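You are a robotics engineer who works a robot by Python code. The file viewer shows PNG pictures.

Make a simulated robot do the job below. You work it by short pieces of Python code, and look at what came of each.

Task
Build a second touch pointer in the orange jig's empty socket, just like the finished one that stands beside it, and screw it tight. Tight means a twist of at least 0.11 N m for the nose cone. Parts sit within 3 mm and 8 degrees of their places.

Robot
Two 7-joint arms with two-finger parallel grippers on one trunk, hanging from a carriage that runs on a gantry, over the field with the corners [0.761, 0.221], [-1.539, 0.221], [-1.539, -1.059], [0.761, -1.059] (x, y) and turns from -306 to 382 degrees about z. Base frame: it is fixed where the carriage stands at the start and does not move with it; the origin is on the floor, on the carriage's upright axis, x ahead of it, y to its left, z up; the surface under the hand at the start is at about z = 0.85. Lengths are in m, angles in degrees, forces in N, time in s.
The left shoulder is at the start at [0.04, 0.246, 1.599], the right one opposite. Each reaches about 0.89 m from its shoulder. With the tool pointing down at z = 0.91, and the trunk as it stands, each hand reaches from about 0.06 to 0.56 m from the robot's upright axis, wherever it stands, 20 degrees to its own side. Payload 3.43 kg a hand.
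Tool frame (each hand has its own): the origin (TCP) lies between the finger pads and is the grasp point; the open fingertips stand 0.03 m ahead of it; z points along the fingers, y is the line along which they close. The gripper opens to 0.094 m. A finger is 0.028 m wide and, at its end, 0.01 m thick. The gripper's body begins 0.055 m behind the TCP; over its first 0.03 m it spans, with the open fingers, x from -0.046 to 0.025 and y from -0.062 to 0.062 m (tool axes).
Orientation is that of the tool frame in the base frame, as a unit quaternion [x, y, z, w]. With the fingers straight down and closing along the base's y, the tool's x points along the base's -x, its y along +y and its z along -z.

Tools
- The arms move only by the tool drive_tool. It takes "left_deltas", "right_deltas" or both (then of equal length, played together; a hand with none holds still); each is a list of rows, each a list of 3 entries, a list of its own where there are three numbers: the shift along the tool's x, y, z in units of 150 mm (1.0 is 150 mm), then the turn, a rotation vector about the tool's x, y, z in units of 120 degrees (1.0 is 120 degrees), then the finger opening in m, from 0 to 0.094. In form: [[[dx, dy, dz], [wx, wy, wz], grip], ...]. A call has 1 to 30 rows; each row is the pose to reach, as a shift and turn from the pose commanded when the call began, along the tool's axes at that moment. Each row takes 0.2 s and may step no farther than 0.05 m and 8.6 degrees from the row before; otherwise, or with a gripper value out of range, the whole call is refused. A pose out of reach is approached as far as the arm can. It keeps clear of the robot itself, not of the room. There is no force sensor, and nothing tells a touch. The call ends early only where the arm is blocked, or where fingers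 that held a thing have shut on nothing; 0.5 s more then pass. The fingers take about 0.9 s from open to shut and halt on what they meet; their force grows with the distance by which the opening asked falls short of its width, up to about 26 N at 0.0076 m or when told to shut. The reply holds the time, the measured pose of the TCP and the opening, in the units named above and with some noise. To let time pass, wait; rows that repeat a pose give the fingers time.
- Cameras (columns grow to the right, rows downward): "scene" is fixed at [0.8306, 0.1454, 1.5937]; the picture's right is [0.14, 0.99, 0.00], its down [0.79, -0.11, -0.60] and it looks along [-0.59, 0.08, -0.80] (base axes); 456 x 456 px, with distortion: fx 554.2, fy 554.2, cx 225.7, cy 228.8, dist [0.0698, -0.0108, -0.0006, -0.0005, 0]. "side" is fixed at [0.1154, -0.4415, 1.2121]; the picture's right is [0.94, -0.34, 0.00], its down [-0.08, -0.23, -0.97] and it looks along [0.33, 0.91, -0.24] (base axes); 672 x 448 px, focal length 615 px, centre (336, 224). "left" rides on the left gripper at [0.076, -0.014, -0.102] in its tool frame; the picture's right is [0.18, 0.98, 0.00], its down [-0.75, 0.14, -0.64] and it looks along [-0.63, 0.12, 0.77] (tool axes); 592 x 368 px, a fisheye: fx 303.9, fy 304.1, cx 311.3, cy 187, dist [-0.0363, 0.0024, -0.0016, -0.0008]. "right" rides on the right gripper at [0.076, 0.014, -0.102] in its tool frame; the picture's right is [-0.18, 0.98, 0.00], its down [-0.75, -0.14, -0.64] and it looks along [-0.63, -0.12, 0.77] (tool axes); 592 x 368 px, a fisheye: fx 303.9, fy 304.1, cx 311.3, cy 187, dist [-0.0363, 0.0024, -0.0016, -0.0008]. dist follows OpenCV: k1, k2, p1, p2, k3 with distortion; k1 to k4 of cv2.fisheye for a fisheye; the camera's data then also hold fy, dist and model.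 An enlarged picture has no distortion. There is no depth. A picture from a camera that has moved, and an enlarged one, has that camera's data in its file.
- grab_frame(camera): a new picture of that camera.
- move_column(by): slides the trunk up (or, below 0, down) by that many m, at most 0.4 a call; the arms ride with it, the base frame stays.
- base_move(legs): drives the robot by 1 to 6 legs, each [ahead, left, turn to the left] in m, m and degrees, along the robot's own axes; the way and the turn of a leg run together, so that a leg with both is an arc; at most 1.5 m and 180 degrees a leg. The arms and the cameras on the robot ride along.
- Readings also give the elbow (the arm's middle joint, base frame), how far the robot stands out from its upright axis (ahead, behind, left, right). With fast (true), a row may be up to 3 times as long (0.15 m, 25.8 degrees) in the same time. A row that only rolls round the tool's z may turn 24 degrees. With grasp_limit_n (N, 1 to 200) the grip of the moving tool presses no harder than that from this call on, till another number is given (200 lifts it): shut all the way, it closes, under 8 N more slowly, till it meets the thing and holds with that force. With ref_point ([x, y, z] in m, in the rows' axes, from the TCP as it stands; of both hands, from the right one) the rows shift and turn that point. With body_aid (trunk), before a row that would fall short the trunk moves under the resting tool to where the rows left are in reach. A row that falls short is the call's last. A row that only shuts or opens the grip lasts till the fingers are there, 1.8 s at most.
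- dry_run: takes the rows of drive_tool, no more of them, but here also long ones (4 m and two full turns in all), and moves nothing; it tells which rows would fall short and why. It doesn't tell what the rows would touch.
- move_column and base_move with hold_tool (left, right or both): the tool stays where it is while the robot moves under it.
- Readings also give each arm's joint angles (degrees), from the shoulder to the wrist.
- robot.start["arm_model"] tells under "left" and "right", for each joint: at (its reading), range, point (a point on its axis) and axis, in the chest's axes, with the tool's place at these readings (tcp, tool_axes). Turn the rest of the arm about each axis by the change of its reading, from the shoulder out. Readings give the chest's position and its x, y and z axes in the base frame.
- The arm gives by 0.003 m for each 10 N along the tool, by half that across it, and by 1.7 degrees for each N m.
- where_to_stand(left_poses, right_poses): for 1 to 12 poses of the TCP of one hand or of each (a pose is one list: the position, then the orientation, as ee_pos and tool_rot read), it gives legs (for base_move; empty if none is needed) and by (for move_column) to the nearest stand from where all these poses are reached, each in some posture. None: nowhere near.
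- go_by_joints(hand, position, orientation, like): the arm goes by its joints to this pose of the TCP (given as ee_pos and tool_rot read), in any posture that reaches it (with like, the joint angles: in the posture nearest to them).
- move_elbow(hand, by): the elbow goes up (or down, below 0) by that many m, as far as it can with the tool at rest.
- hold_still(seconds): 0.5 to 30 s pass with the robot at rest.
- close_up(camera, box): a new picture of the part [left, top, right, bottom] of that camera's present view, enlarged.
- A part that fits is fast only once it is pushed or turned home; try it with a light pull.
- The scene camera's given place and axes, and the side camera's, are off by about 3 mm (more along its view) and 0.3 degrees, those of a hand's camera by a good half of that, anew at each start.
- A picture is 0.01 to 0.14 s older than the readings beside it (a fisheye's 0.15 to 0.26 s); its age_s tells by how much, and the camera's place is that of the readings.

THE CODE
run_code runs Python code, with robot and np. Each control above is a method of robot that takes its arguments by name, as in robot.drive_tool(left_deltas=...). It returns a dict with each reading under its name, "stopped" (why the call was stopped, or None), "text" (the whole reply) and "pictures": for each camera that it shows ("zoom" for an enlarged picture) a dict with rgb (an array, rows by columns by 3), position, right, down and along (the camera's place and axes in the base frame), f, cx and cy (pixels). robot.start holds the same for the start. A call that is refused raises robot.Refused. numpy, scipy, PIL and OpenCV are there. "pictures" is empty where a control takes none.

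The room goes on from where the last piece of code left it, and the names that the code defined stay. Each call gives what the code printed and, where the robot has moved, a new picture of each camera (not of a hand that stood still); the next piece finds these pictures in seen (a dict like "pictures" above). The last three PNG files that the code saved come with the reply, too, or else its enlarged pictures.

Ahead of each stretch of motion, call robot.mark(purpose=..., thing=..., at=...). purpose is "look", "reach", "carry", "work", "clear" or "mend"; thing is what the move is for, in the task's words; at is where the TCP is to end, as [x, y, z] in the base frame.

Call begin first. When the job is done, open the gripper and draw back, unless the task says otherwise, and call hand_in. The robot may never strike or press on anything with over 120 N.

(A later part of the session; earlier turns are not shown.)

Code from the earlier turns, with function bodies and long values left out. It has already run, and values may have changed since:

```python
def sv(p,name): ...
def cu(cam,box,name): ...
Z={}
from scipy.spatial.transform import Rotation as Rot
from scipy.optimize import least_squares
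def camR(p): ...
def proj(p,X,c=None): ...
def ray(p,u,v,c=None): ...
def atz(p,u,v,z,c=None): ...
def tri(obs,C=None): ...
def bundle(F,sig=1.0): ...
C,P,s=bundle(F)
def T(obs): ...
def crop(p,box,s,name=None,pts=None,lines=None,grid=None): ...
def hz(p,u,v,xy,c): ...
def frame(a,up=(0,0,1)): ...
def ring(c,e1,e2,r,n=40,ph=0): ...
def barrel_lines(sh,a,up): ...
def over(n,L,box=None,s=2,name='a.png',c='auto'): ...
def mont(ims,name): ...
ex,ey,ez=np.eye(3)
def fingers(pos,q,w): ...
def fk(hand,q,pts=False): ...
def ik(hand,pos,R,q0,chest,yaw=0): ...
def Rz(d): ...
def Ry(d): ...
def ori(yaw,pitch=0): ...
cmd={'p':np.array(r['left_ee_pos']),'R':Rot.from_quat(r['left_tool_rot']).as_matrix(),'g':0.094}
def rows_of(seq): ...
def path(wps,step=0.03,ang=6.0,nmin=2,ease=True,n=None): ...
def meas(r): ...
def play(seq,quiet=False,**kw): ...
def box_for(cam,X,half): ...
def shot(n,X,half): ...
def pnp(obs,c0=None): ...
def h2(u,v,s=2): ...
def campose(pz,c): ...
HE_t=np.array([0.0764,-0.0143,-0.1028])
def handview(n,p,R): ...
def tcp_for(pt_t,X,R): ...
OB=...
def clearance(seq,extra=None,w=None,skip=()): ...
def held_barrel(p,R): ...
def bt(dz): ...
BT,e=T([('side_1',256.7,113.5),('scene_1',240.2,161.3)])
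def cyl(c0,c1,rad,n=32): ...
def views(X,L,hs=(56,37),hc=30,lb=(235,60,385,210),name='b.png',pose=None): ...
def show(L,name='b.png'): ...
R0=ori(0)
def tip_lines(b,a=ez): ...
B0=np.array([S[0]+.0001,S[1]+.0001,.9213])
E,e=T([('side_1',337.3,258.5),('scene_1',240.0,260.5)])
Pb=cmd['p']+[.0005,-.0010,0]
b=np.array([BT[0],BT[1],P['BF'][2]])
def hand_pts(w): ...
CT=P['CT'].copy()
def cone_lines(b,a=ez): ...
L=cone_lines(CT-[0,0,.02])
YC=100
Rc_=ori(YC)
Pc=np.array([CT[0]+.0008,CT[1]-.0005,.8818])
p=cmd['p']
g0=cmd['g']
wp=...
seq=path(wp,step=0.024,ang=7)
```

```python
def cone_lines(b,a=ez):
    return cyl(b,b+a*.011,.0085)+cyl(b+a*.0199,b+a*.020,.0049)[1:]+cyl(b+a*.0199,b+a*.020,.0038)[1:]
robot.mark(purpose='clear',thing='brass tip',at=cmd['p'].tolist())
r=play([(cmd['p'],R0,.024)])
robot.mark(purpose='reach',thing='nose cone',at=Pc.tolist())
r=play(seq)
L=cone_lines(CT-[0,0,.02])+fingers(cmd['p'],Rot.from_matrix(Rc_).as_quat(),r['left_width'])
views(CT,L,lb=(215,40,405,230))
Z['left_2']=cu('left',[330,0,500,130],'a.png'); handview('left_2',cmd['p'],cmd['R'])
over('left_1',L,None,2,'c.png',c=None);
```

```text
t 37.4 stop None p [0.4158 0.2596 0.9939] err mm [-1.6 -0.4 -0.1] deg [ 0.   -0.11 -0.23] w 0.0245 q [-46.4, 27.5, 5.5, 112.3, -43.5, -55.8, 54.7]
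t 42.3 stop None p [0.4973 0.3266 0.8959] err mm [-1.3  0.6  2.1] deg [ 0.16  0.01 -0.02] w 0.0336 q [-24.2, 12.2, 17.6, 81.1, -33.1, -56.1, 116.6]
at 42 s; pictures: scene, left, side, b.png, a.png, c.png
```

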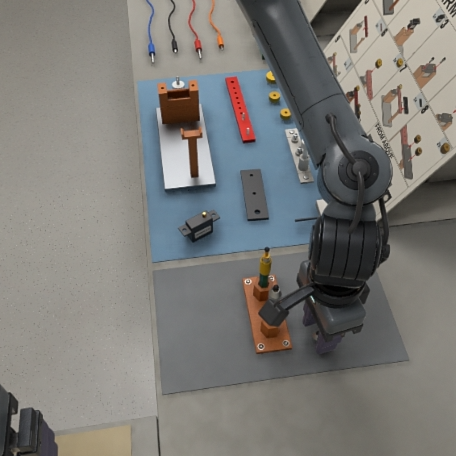

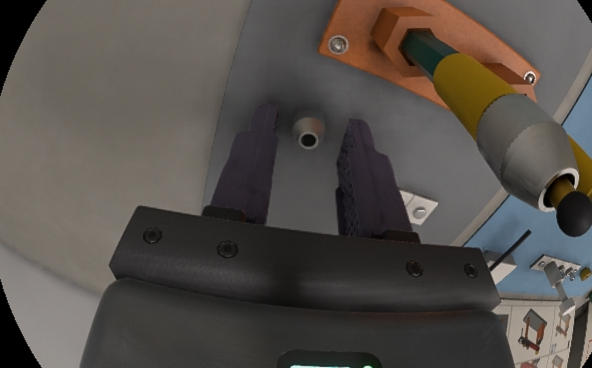

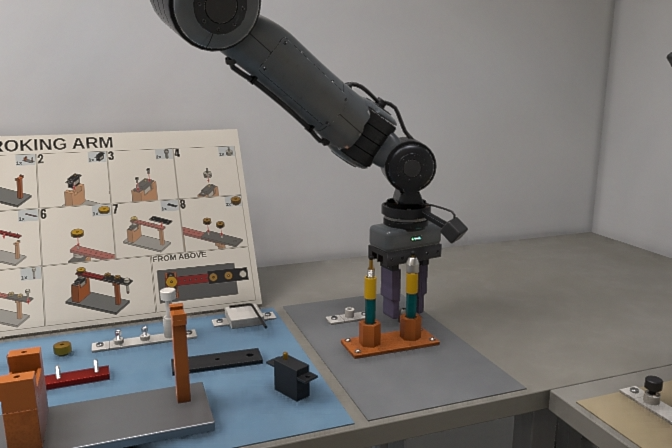

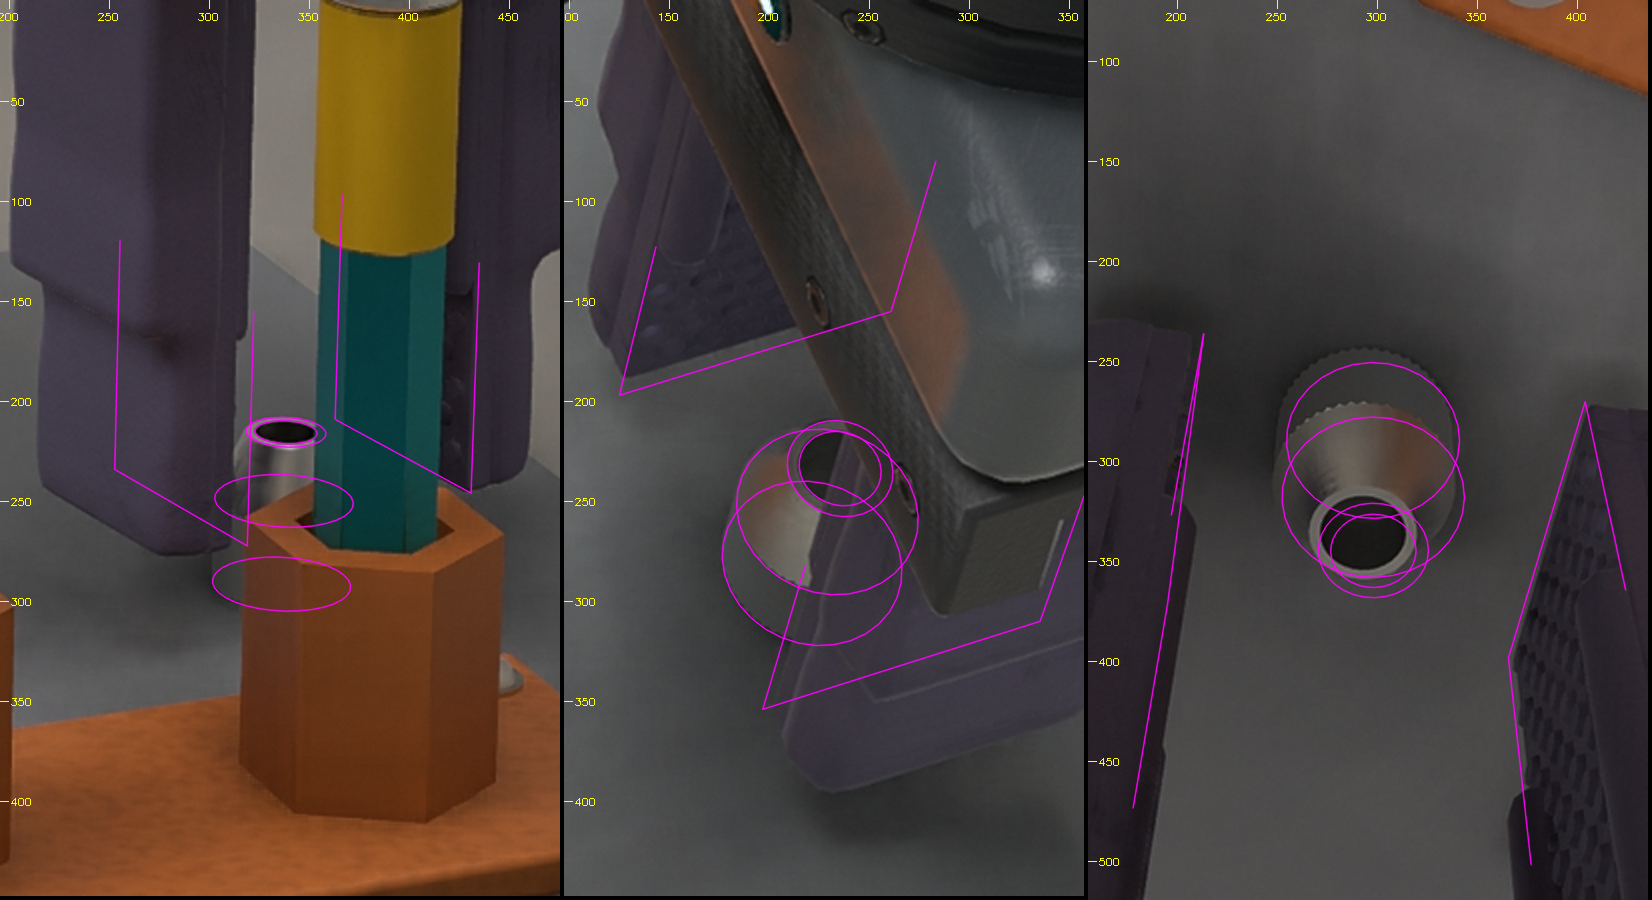

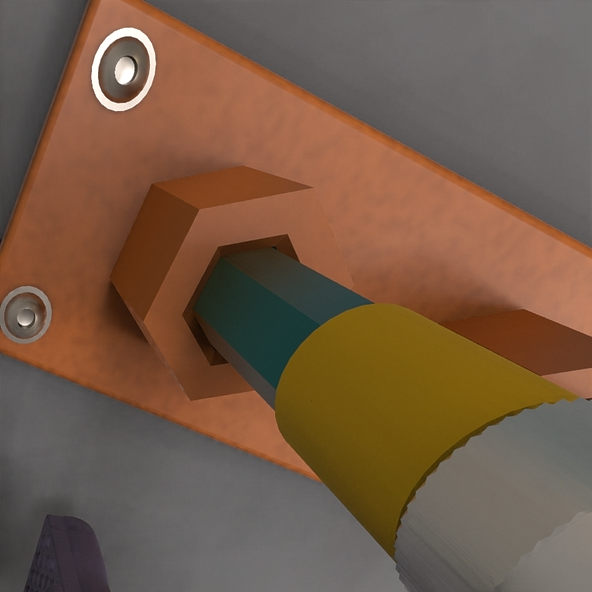

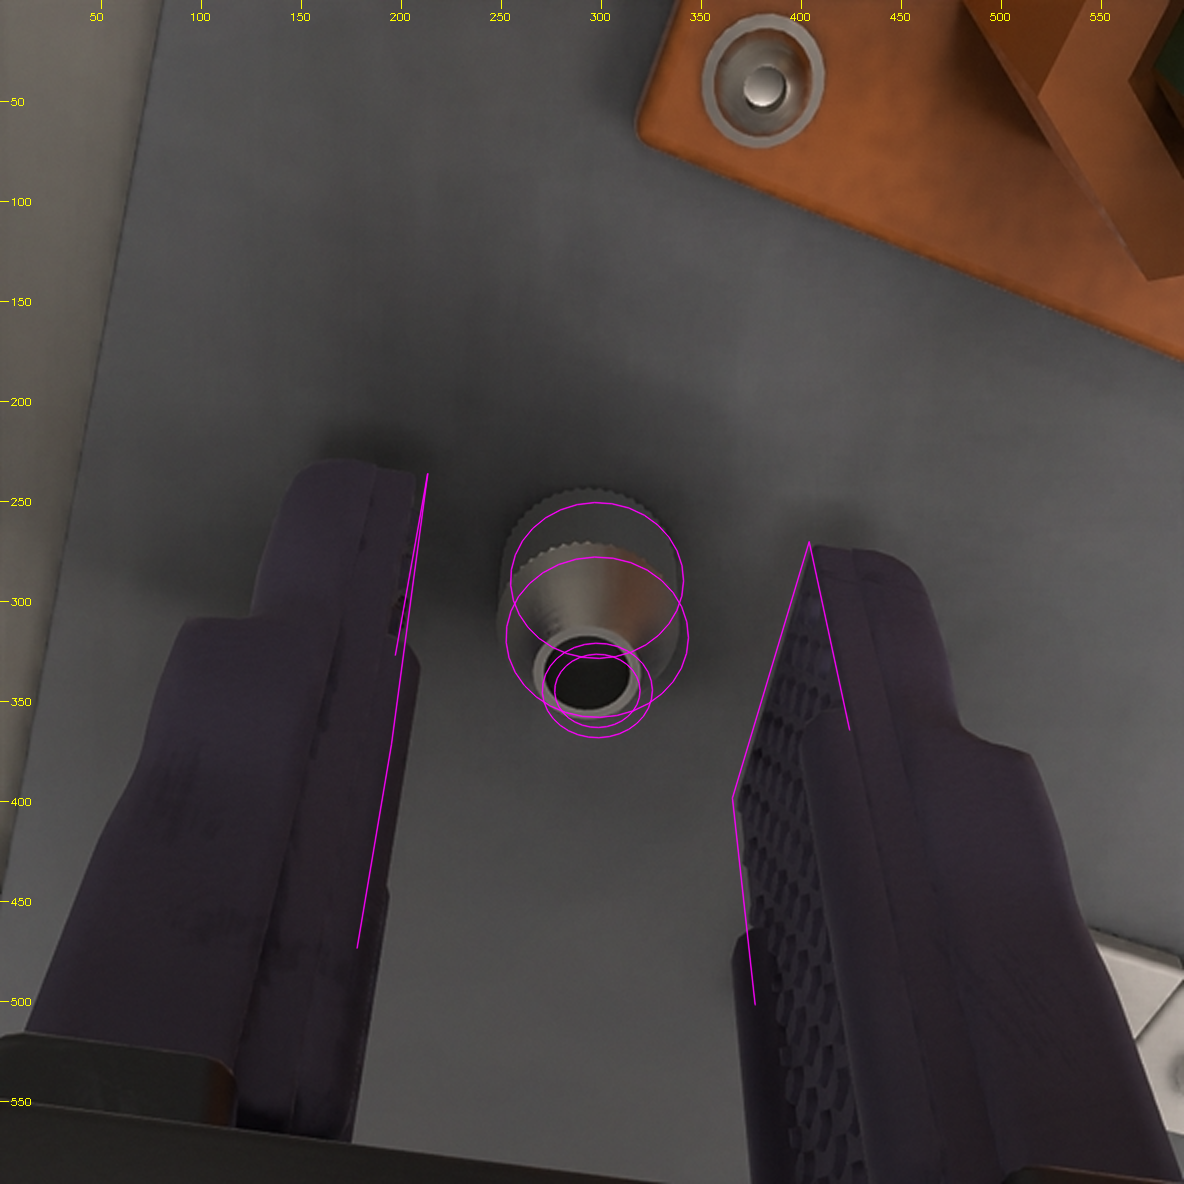

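```python
HE_t=np.array([0.0764,-0.0141,-0.1028])
Z['left_3']=cu('left',[520,160,592,250],'a.png')
def handfit(obs,p,R,sp=(.001,.001,.001)):
    def res(d):
        o=[]
        for n,X,uv,s in obs: o+=list((proj(handview(n,p+d,R),X)-uv)/s)
        return np.r_[o,d/np.array(sp)]
    s=least_squares(res,np.zeros(3),x_scale=1e-3); res(s.x); return p+s.x,s.fun.round(1)
pm,Rm=meas(r)
pt,f=handfit([('left_1',CT,h2(587,673),1),('left_1',np.array([.5005,.279,.8585]),h2(764,87),2),('left_2',P['s3'],np.array([126,69]),2)],cmd['p']+[-.0012,.0006,.0009],Rm,(.001,.001,.0004))
print(pt,(pt-cmd['p'])*1000,f)
L=cone_lines(CT-[0,0,.02])+fingers(pt,r['left_tool_rot'],r['left_width']+.0014)
show(L)
```

```text
[0.4975 0.3264 0.8952] [-1.1475  0.3848  1.3786] [-1.3  0.7  1.3 -0.   0.9 -0.6  0.1 -0.2  1.2]
at 42 s; pictures: a.png, b.png
```

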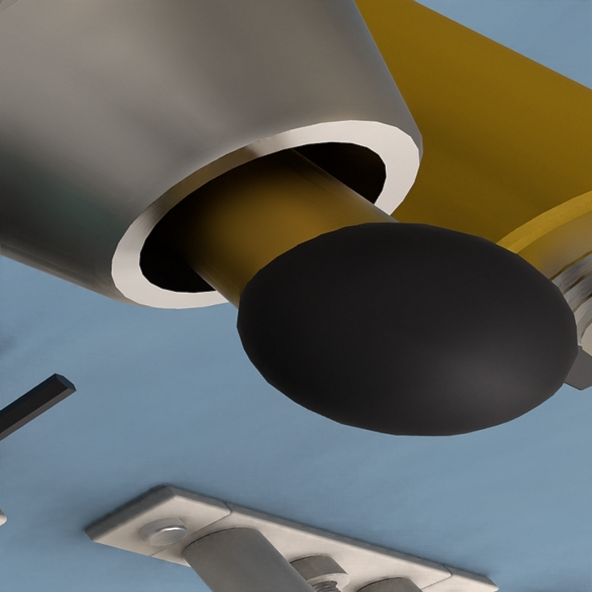

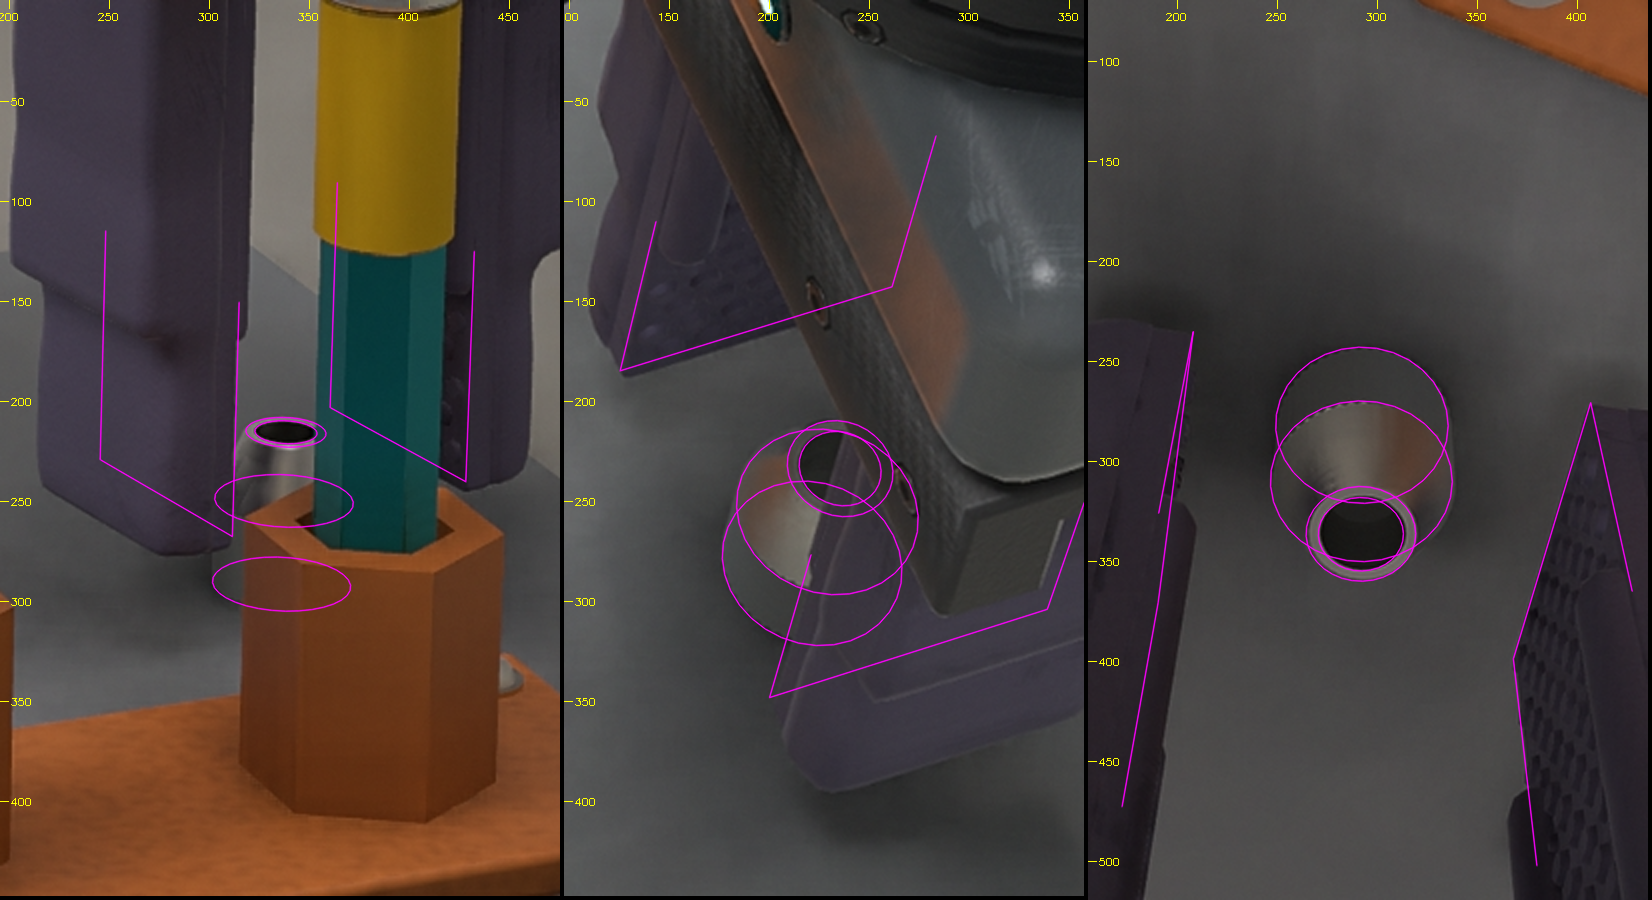

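```python
Pc=cmd['p']+[.0003,-.0001,-.0124]
r=play(path([(Pc,Rc_,.034)],n=3)+[(Pc,Rc_,0.)])
Z['left_g']=robot.close_up(camera='left',box=[250,70,370,190])['pictures']['zoom']
shot('side_2',BT+[0,0,.01],(42,28)); shot('scene_2',BT+[0,0,.01],20)
b=np.array([BT[0],BT[1],P['BF'][2]]); L=tip_lines(b)
mont([over('side_2',L,(236,60,436,400),2,None),over('scene_2',L,(128,60,328,400),2,None),Z['left_g']['rgb']],'a.png')
assert 0.014<r['left_width']<0.018
Pa=np.array([BT[0]+.0012,BT[1]-.0004,.9795+.003+(Pc[2]-.850)]); Pi=np.array([Pa[0],Pa[1],.950+(Pc[2]-.850)])
wp=[(Pc+[0,0,.04],Rc_,0),([.482,.322,.985],Rc_,0),([.435,.29,1.025],Rc_,0),(Pa+[0,0,.010],Rc_,0),(Pa,Rc_,0)]
seq=path(wp,step=0.021)
cl=clearance(seq,ring(np.array([0,0,.032]),ex,ey,.0085,12),.016); dr=robot.dry_run(left_deltas=rows_of(seq+[(Pi,Rc_,0)]))['text']; print(len(seq),cl,dr)
assert 'every row' in dr and cl['finished']>10
robot.mark(purpose='carry',thing='nose cone, over the tip onto the barrel\'s thread',at=Pi.tolist())
r=play(seq)
L=cone_lines(np.array([BT[0],BT[1],.9825]))+tip_lines(b)
views(b+[0,0,.005],L,hs=(42,28),hc=24,lb=(250,70,370,190))
```

```text
t 43.9 stop None p [0.4972 0.3263 0.8827] err mm [-1.7  0.4  1.3] deg [ 0.16  0.01 -0.02] w 0.0161 q [-23.1, 12.6, 16.1, 78.1, -30.9, -54.3, 115.3]
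14 {'finished': 18.9, 'socket': 59.3, 'servo': 130.7, 'tip': 47.0, 'cone': 0.0, 'barrel': 3.8, 'barrel2': 31.9, 'socket2': 31.5, 'table': 2.6} every row is in reach
t 47.0 stop None p [0.4164 0.26   1.0139] err mm [-1.3 -0.7 -0. ] deg [ 0.    0.   -0.02] w 0.0161 q [-43.5, -2.3, 26.6, 115.9, -48.2, -68.0, 124.5]
at 47 s; pictures: scene, left, side, a.png, b.png
```

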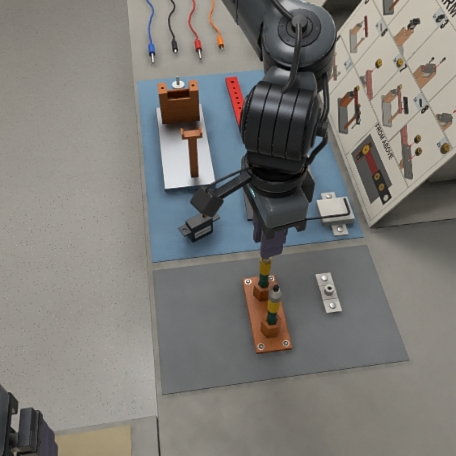

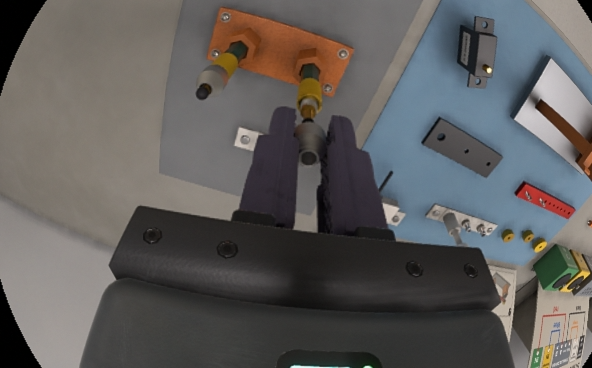

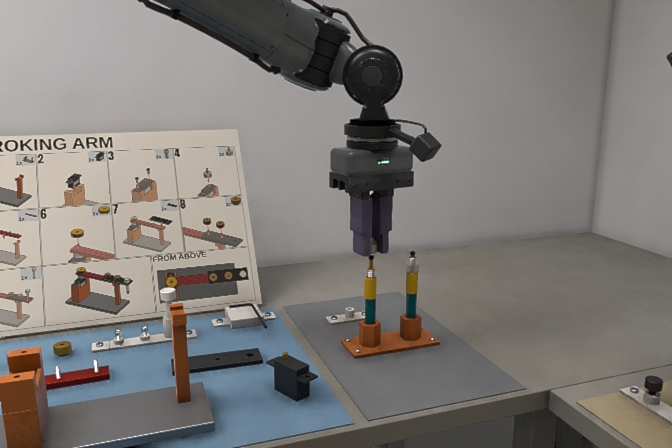

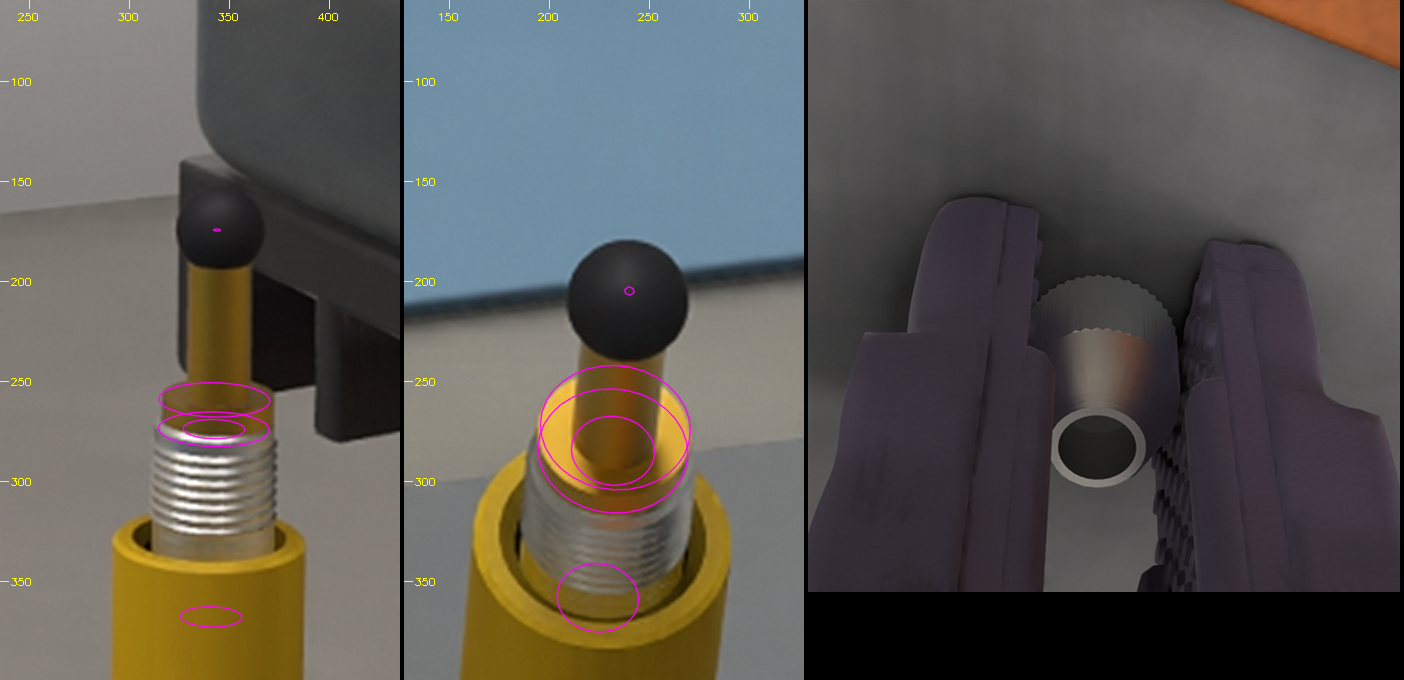

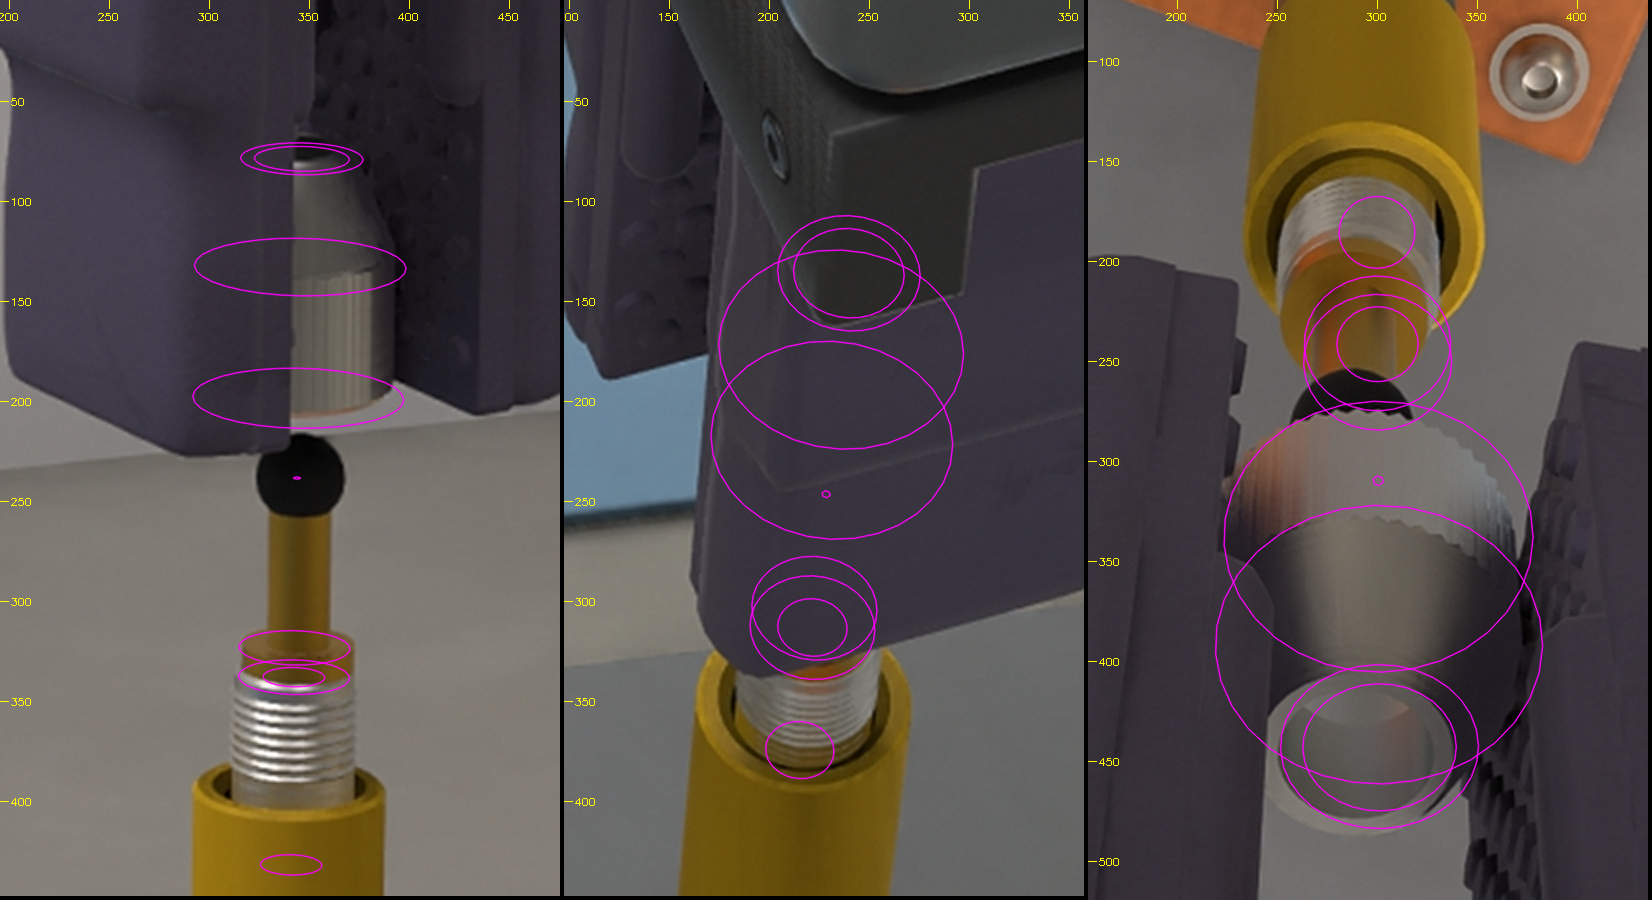

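```python
pm,Rm=meas(r)
Z['left_2']=robot.close_up(camera='left',box=[185,0,365,130])['pictures']['zoom']
handview('left_2',cmd['p']+[-.0015,0,.001],Rm)
over('left_2',[ring(P[k],ex,ey,.0005,8) for k in('s1','s2','s3','s4','BF')],None,2,'a.png',c=None)
mont([crop(Z['left_g'],(215,255,385,505),3,grid=20),crop(np.clip(Z['left_1']['rgb']*1.6,0,255).astype(np.uint8),(215,115,385,505),3,grid=20)],'b.png')
```

```text
at 47 s; pictures: a.png, b.png
```

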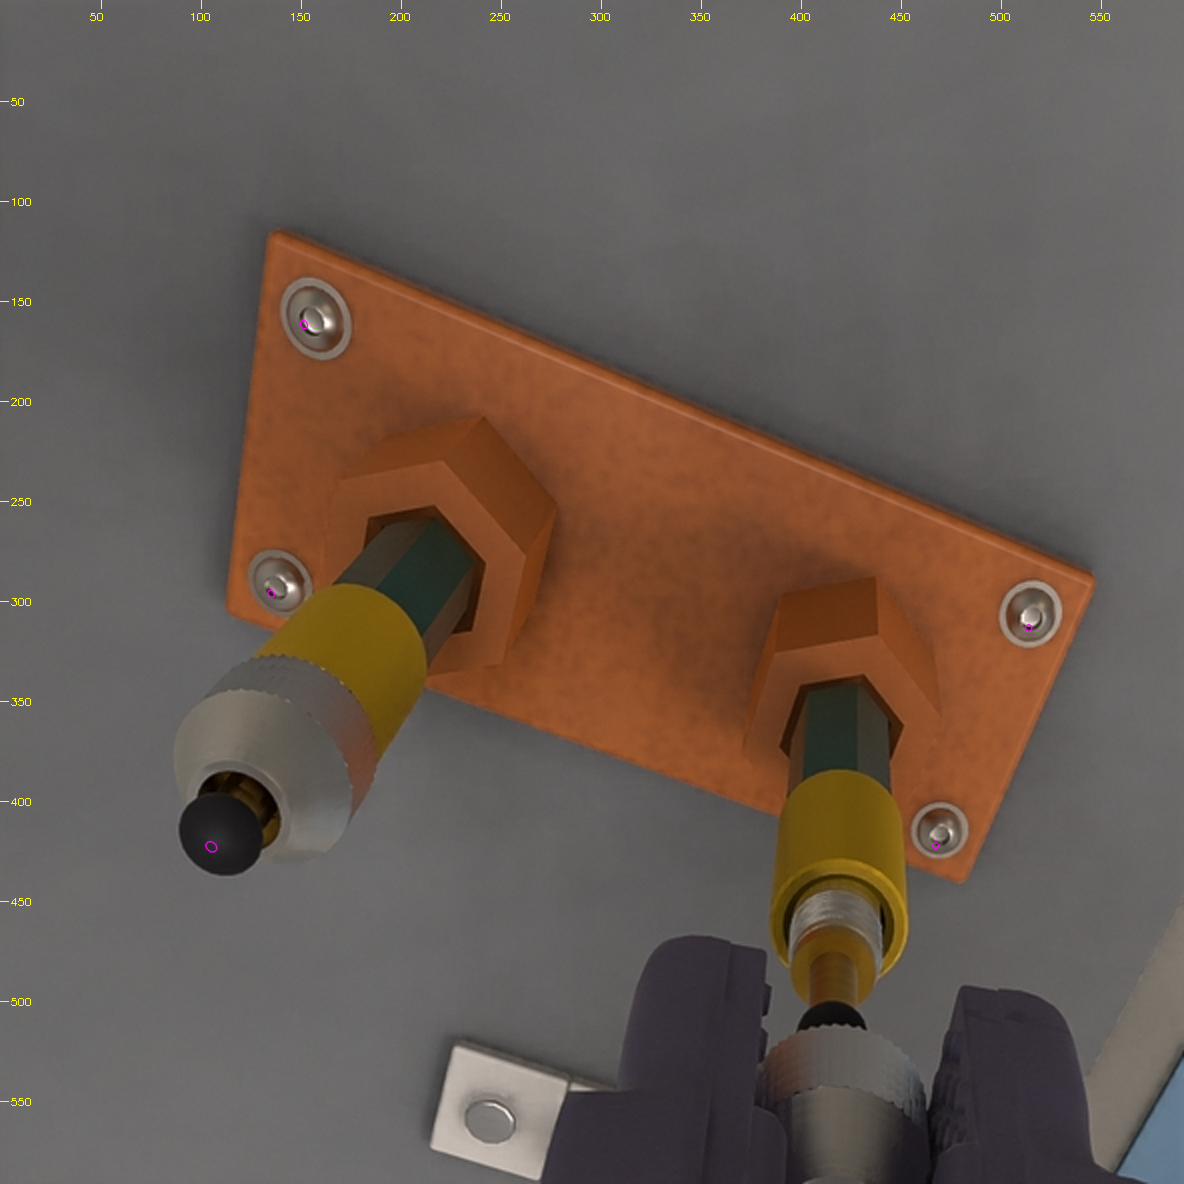

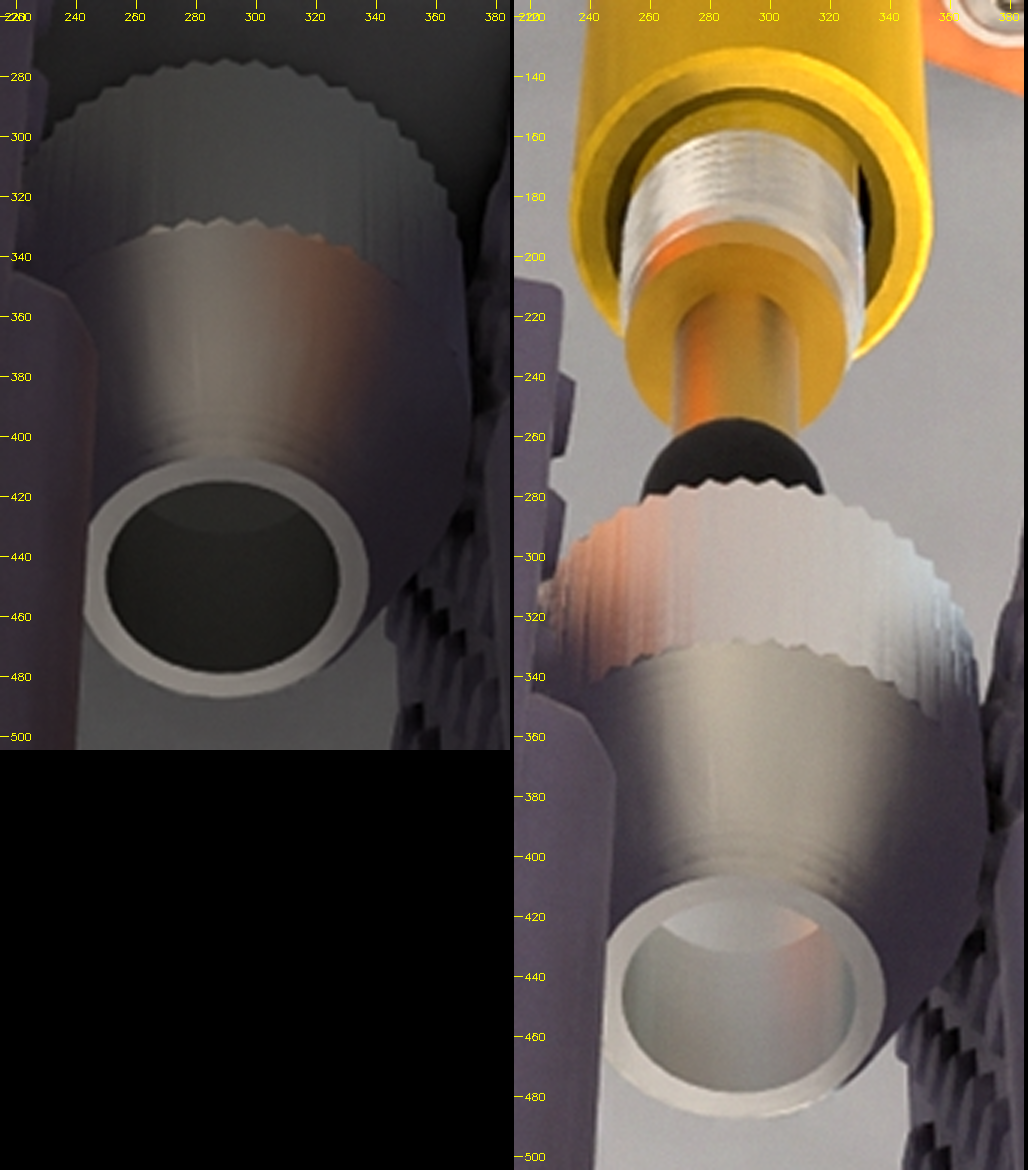

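```python
obs=[('left_2',P['s3'],h2(312,322),1.5),('left_2',np.array([.5006,.279,.8586]),h2(276,587),1.5),('left_2',P['s1'],h2(1032,619),1.5),('left_2',P['s2'],h2(941,835),1.5),('left_2',P['BF'],h2(221,832.5),1),('left_2',P['h2'],h2(490,1123),1.5),
 ('left_1',np.array([.4161,.2609,.9492]),np.array([293.7,186.5]),3)]
pt,f=handfit(obs,cmd['p']+[-.0012,-.0003,.001],Rm); print(pt,(pt-cmd['p'])*1000,f)
for z in(1.0031,1.0036,1.0041): print(atz(Z['left_1'],289.3,447,z))
c,f=pnp(obs); print(c[:3]*1000,np.degrees(c[3:]),f.round(1)); ct=atz(Z['left_1'],289.3,447,1.0036,c); print(ct, 'in tool',Rm.T@(ct-pt))
bn,e=T([('side_2',345.8,173.2),('scene_2',239.8,209.7)]); print(bn,e,BT)
L=cone_lines(ct-[0,0,.02])+tip_lines(bn)+fingers(pt,r['left_tool_rot'],r['left_width']+.0014)
show(L)
```

```text
[0.4166 0.2614 1.0167] [-1.1079  0.7332  2.8053] [-0.5 -1.5 -0.4 -0.5 -0.2  0.5 -0.7  0.9  0.6  0.1 -1.6  0.3  1.2  1.1  0.1  1.   1.8]
[0.4158 0.264  1.0031]
[0.4159 0.2637 1.0036]
[0.416  0.2634 1.0041]
[ 1.4404  0.553  -0.6346] [ 0.0165 -0.3968  0.1252] [-0.1 -0.4  0.5  0.2 -0.3 -0.2 -0.4  0.2 -0.  -0.1 -0.2  0.1  0.4  0.3  0.4  0.1 -0.2  0.  -0.7  0.2]
[0.4153 0.264  1.0036] in tool [-0.0028  0.0008  0.0131]
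[0.417  0.261  0.9758] [[1.1, 0.8], [0.7, -1.7]] [0.4165 0.2611 0.9597]
at 47 s; pictures: b.png
```

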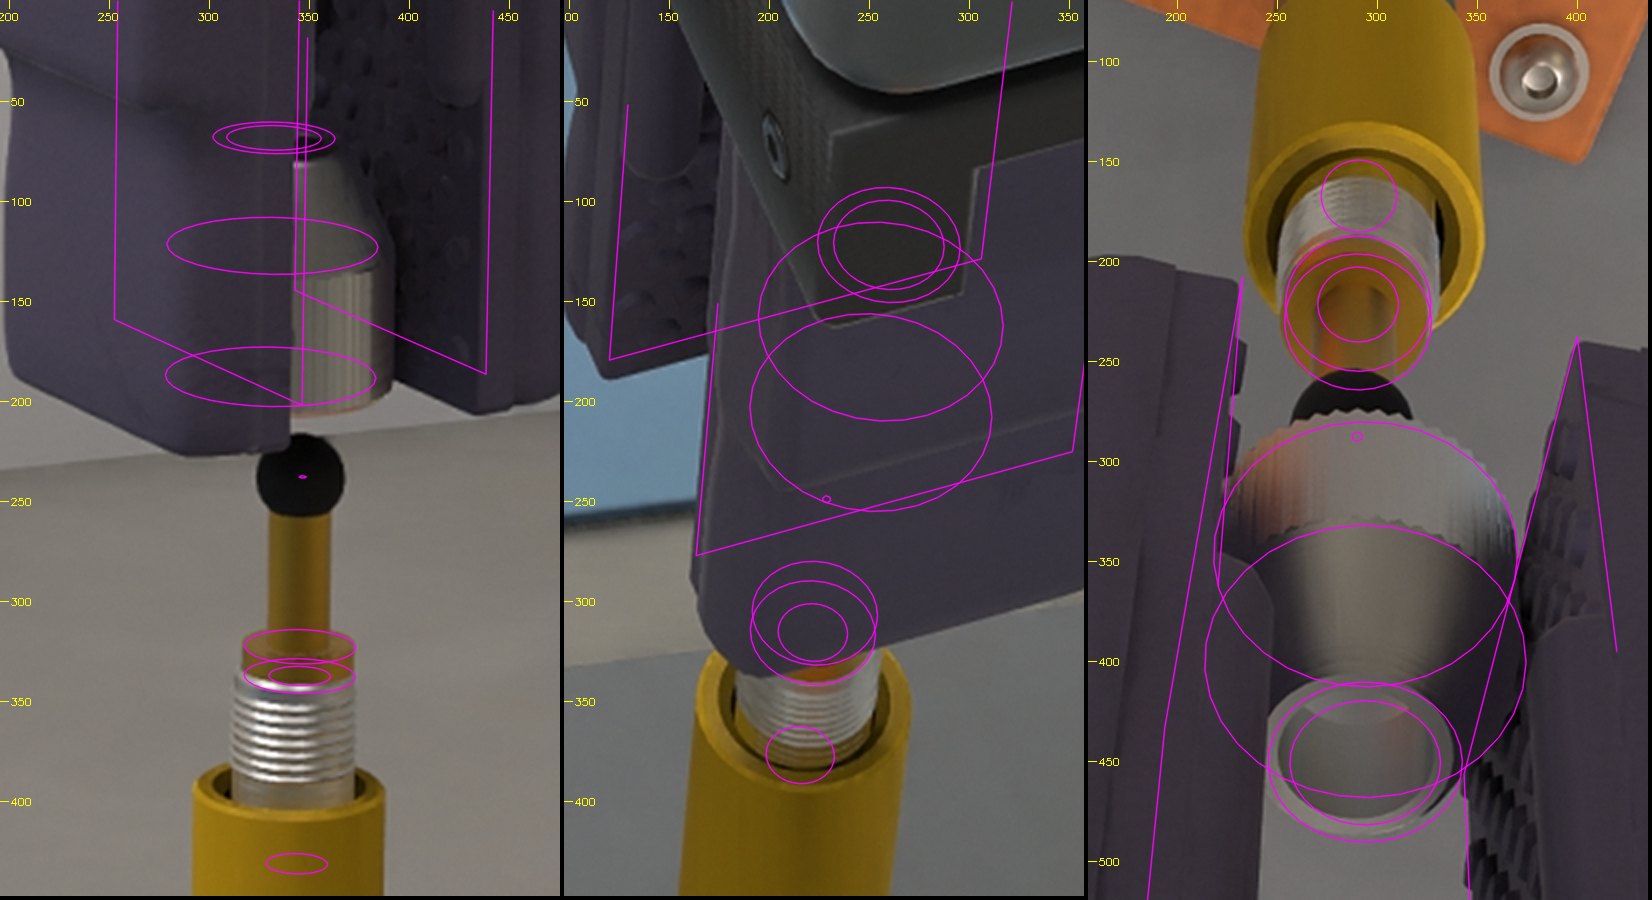

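```python
handview('left_1',np.zeros(3),np.eye(3))
for z in(.0095,.010,.0105,.011): print(atz(Z['left_1'],289.3,447,z))
Pb=cmd['p']+[.0005,-.0007,0]
r=play([(Pb+[0,0,dz],Rc_,0) for dz in(-.001,-.0035,-.007,-.011,-.015,-.019,-.022,-.0245,-.0262,-.0272)])
zb=.9836-.0272
L=cone_lines(np.array([BT[0],BT[1],zb]))+tip_lines(bn)[2:3]+cyl(B0,B0+[0,0,.0278],.0078)
views(BT+[0,0,.002],L,hs=(42,28),hc=24,lb=(250,70,370,190))
```

```text
[ 0.0001 -0.0002  0.0095]
[-0.0003 -0.0002  0.01  ]
[-0.0006 -0.0001  0.0105]
[-0.0009 -0.      0.011 ]
t 49.3 stop None p [0.4181 0.2601 0.9871] err mm [-0.1  0.1  0.4] deg [ 0.18 -0.15 -0.18] w 0.0161 q [-43.9, 2.4, 20.8, 111.2, -39.1, -64.4, 122.3]
at 49 s; pictures: scene, left, side, b.png
```

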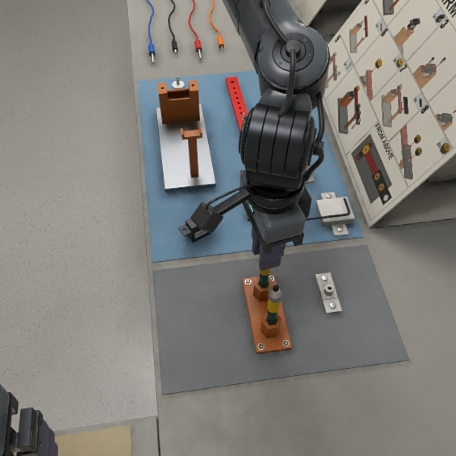

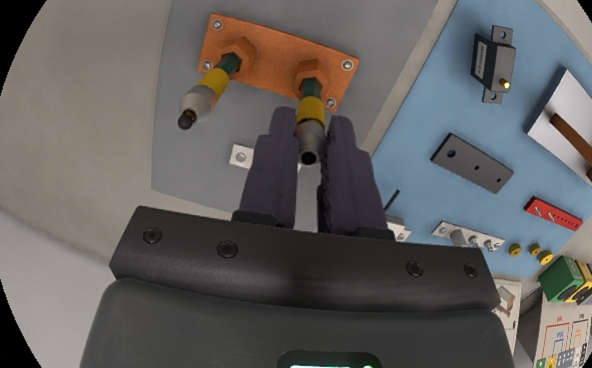

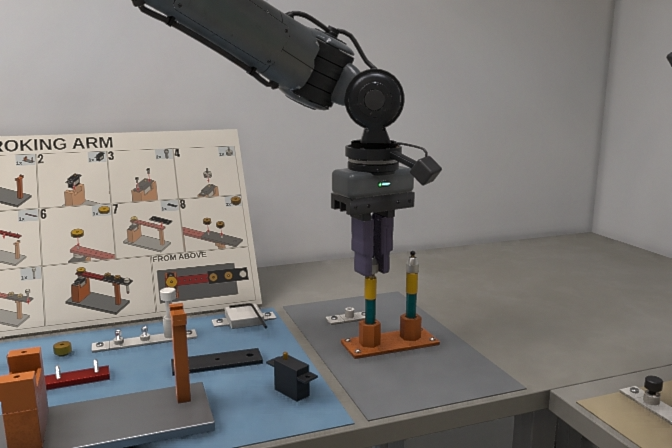

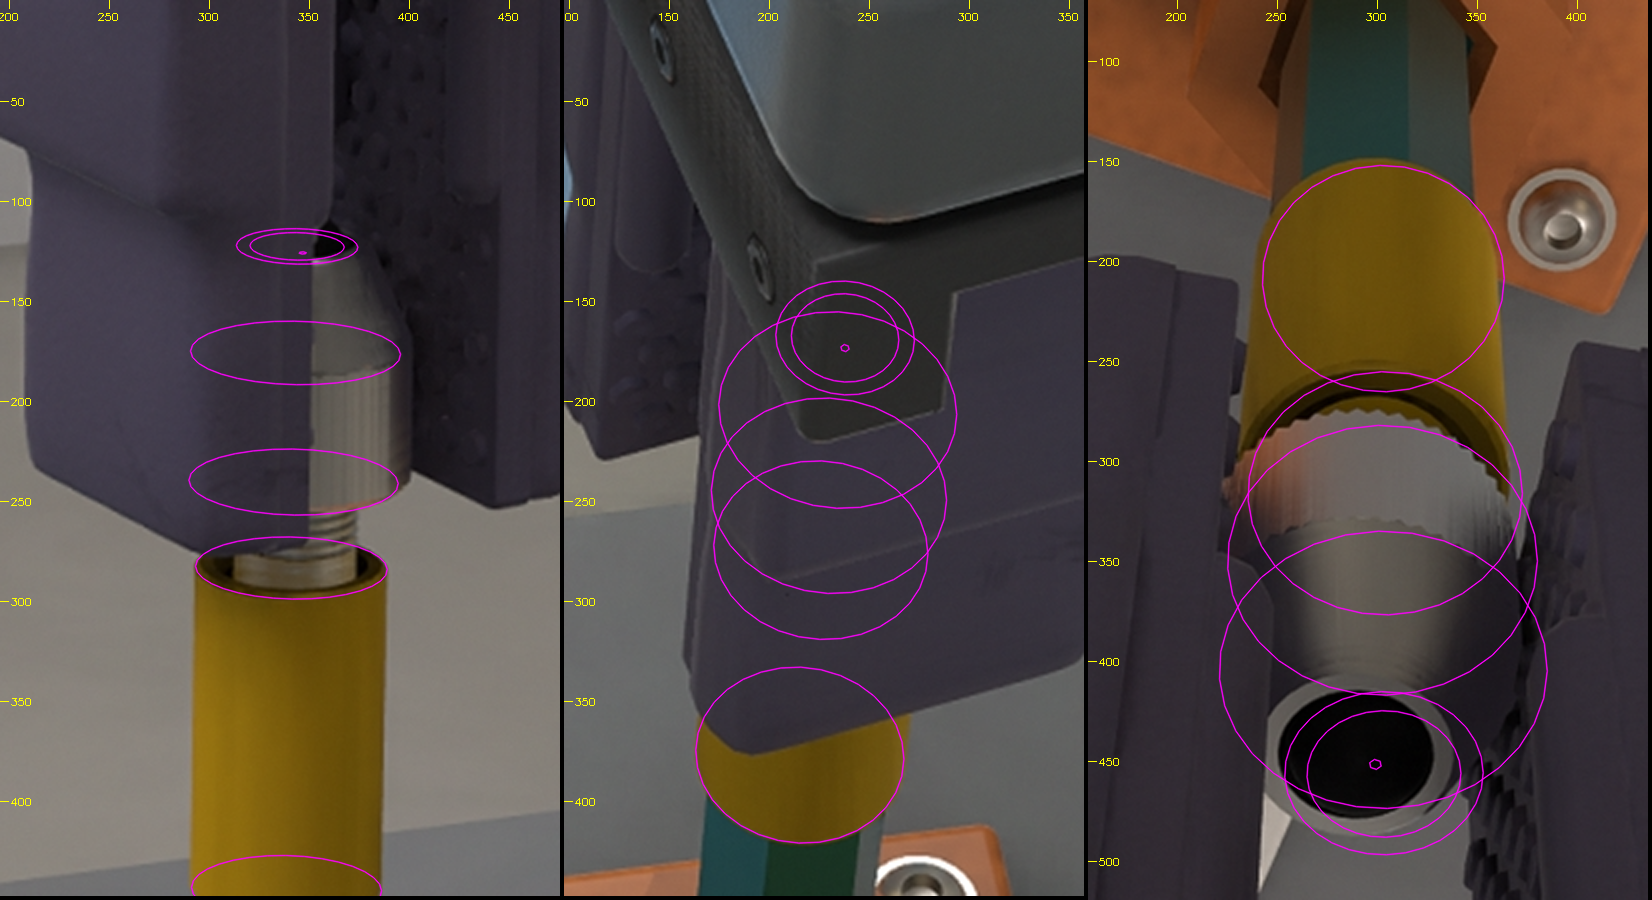

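```python
pt=np.array([.4173,.2606,.9863])
L=cone_lines(pt+[0,0,-.0296])+fingers(pt,r['left_tool_rot'],r['left_width']+.0014)+cyl(BT-[0,0,.009],BT-[0,0,.006],.005)
mont([over('side_1',L,(270,100,470,310),4,None),over('scene_1',L,(95,180,305,390),4,None)],'b.png')
```

```text
at 49 s; pictures: b.png
```

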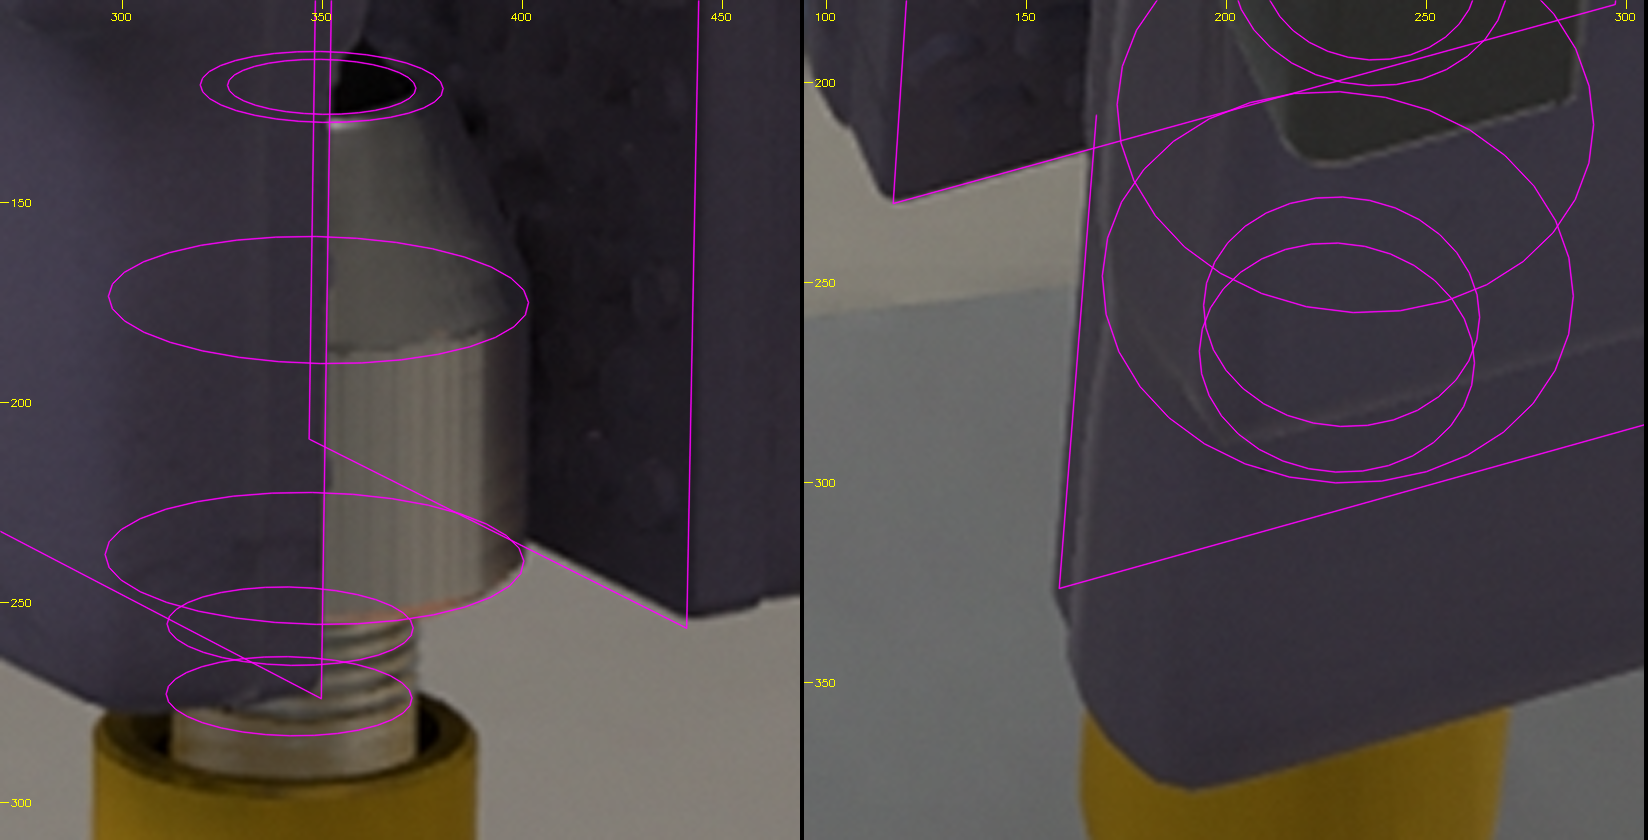

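```python
Pb=cmd['p']+[-.0009,.0002,0]
r=play([(Pb+[0,0,dz],Rc_,0) for dz in(-.001,-.0025,-.004)])
def sideview(zb,name='b.png',yaw=None):
    shot('side_1',BT+[0,0,.002],(42,28)); shot('scene_1',BT+[0,0,.002],24); Z['left_1']=robot.close_up(camera='left',box=[250,70,370,190])['pictures']['zoom']
    pt=np.array([.4164,.2609,zb+.0296])
    L=cone_lines(pt+[0,0,-.0296])+fingers(pt,r['left_tool_rot'],r['left_width']+.0014)
    mont([over('side_1',L,(240,100,450,330),3,None),over('scene_1',L,(95,100,365,445),2,None),crop(np.clip(Z['left_1']['rgb']*1.4,0,255).astype(np.uint8),(200,190,390,535),2,grid=50)],name)
sideview(.9529)
```

```text
t 50.1 stop None p [0.4163 0.2611 0.985 ] err mm [-1.   0.9  2.3] deg [ 0.18 -0.15 -0.18] w 0.0161 q [-44.2, 2.9, 20.2, 110.7, -38.0, -63.7, 121.9]
at 50 s; pictures: scene, left, side, b.png
```

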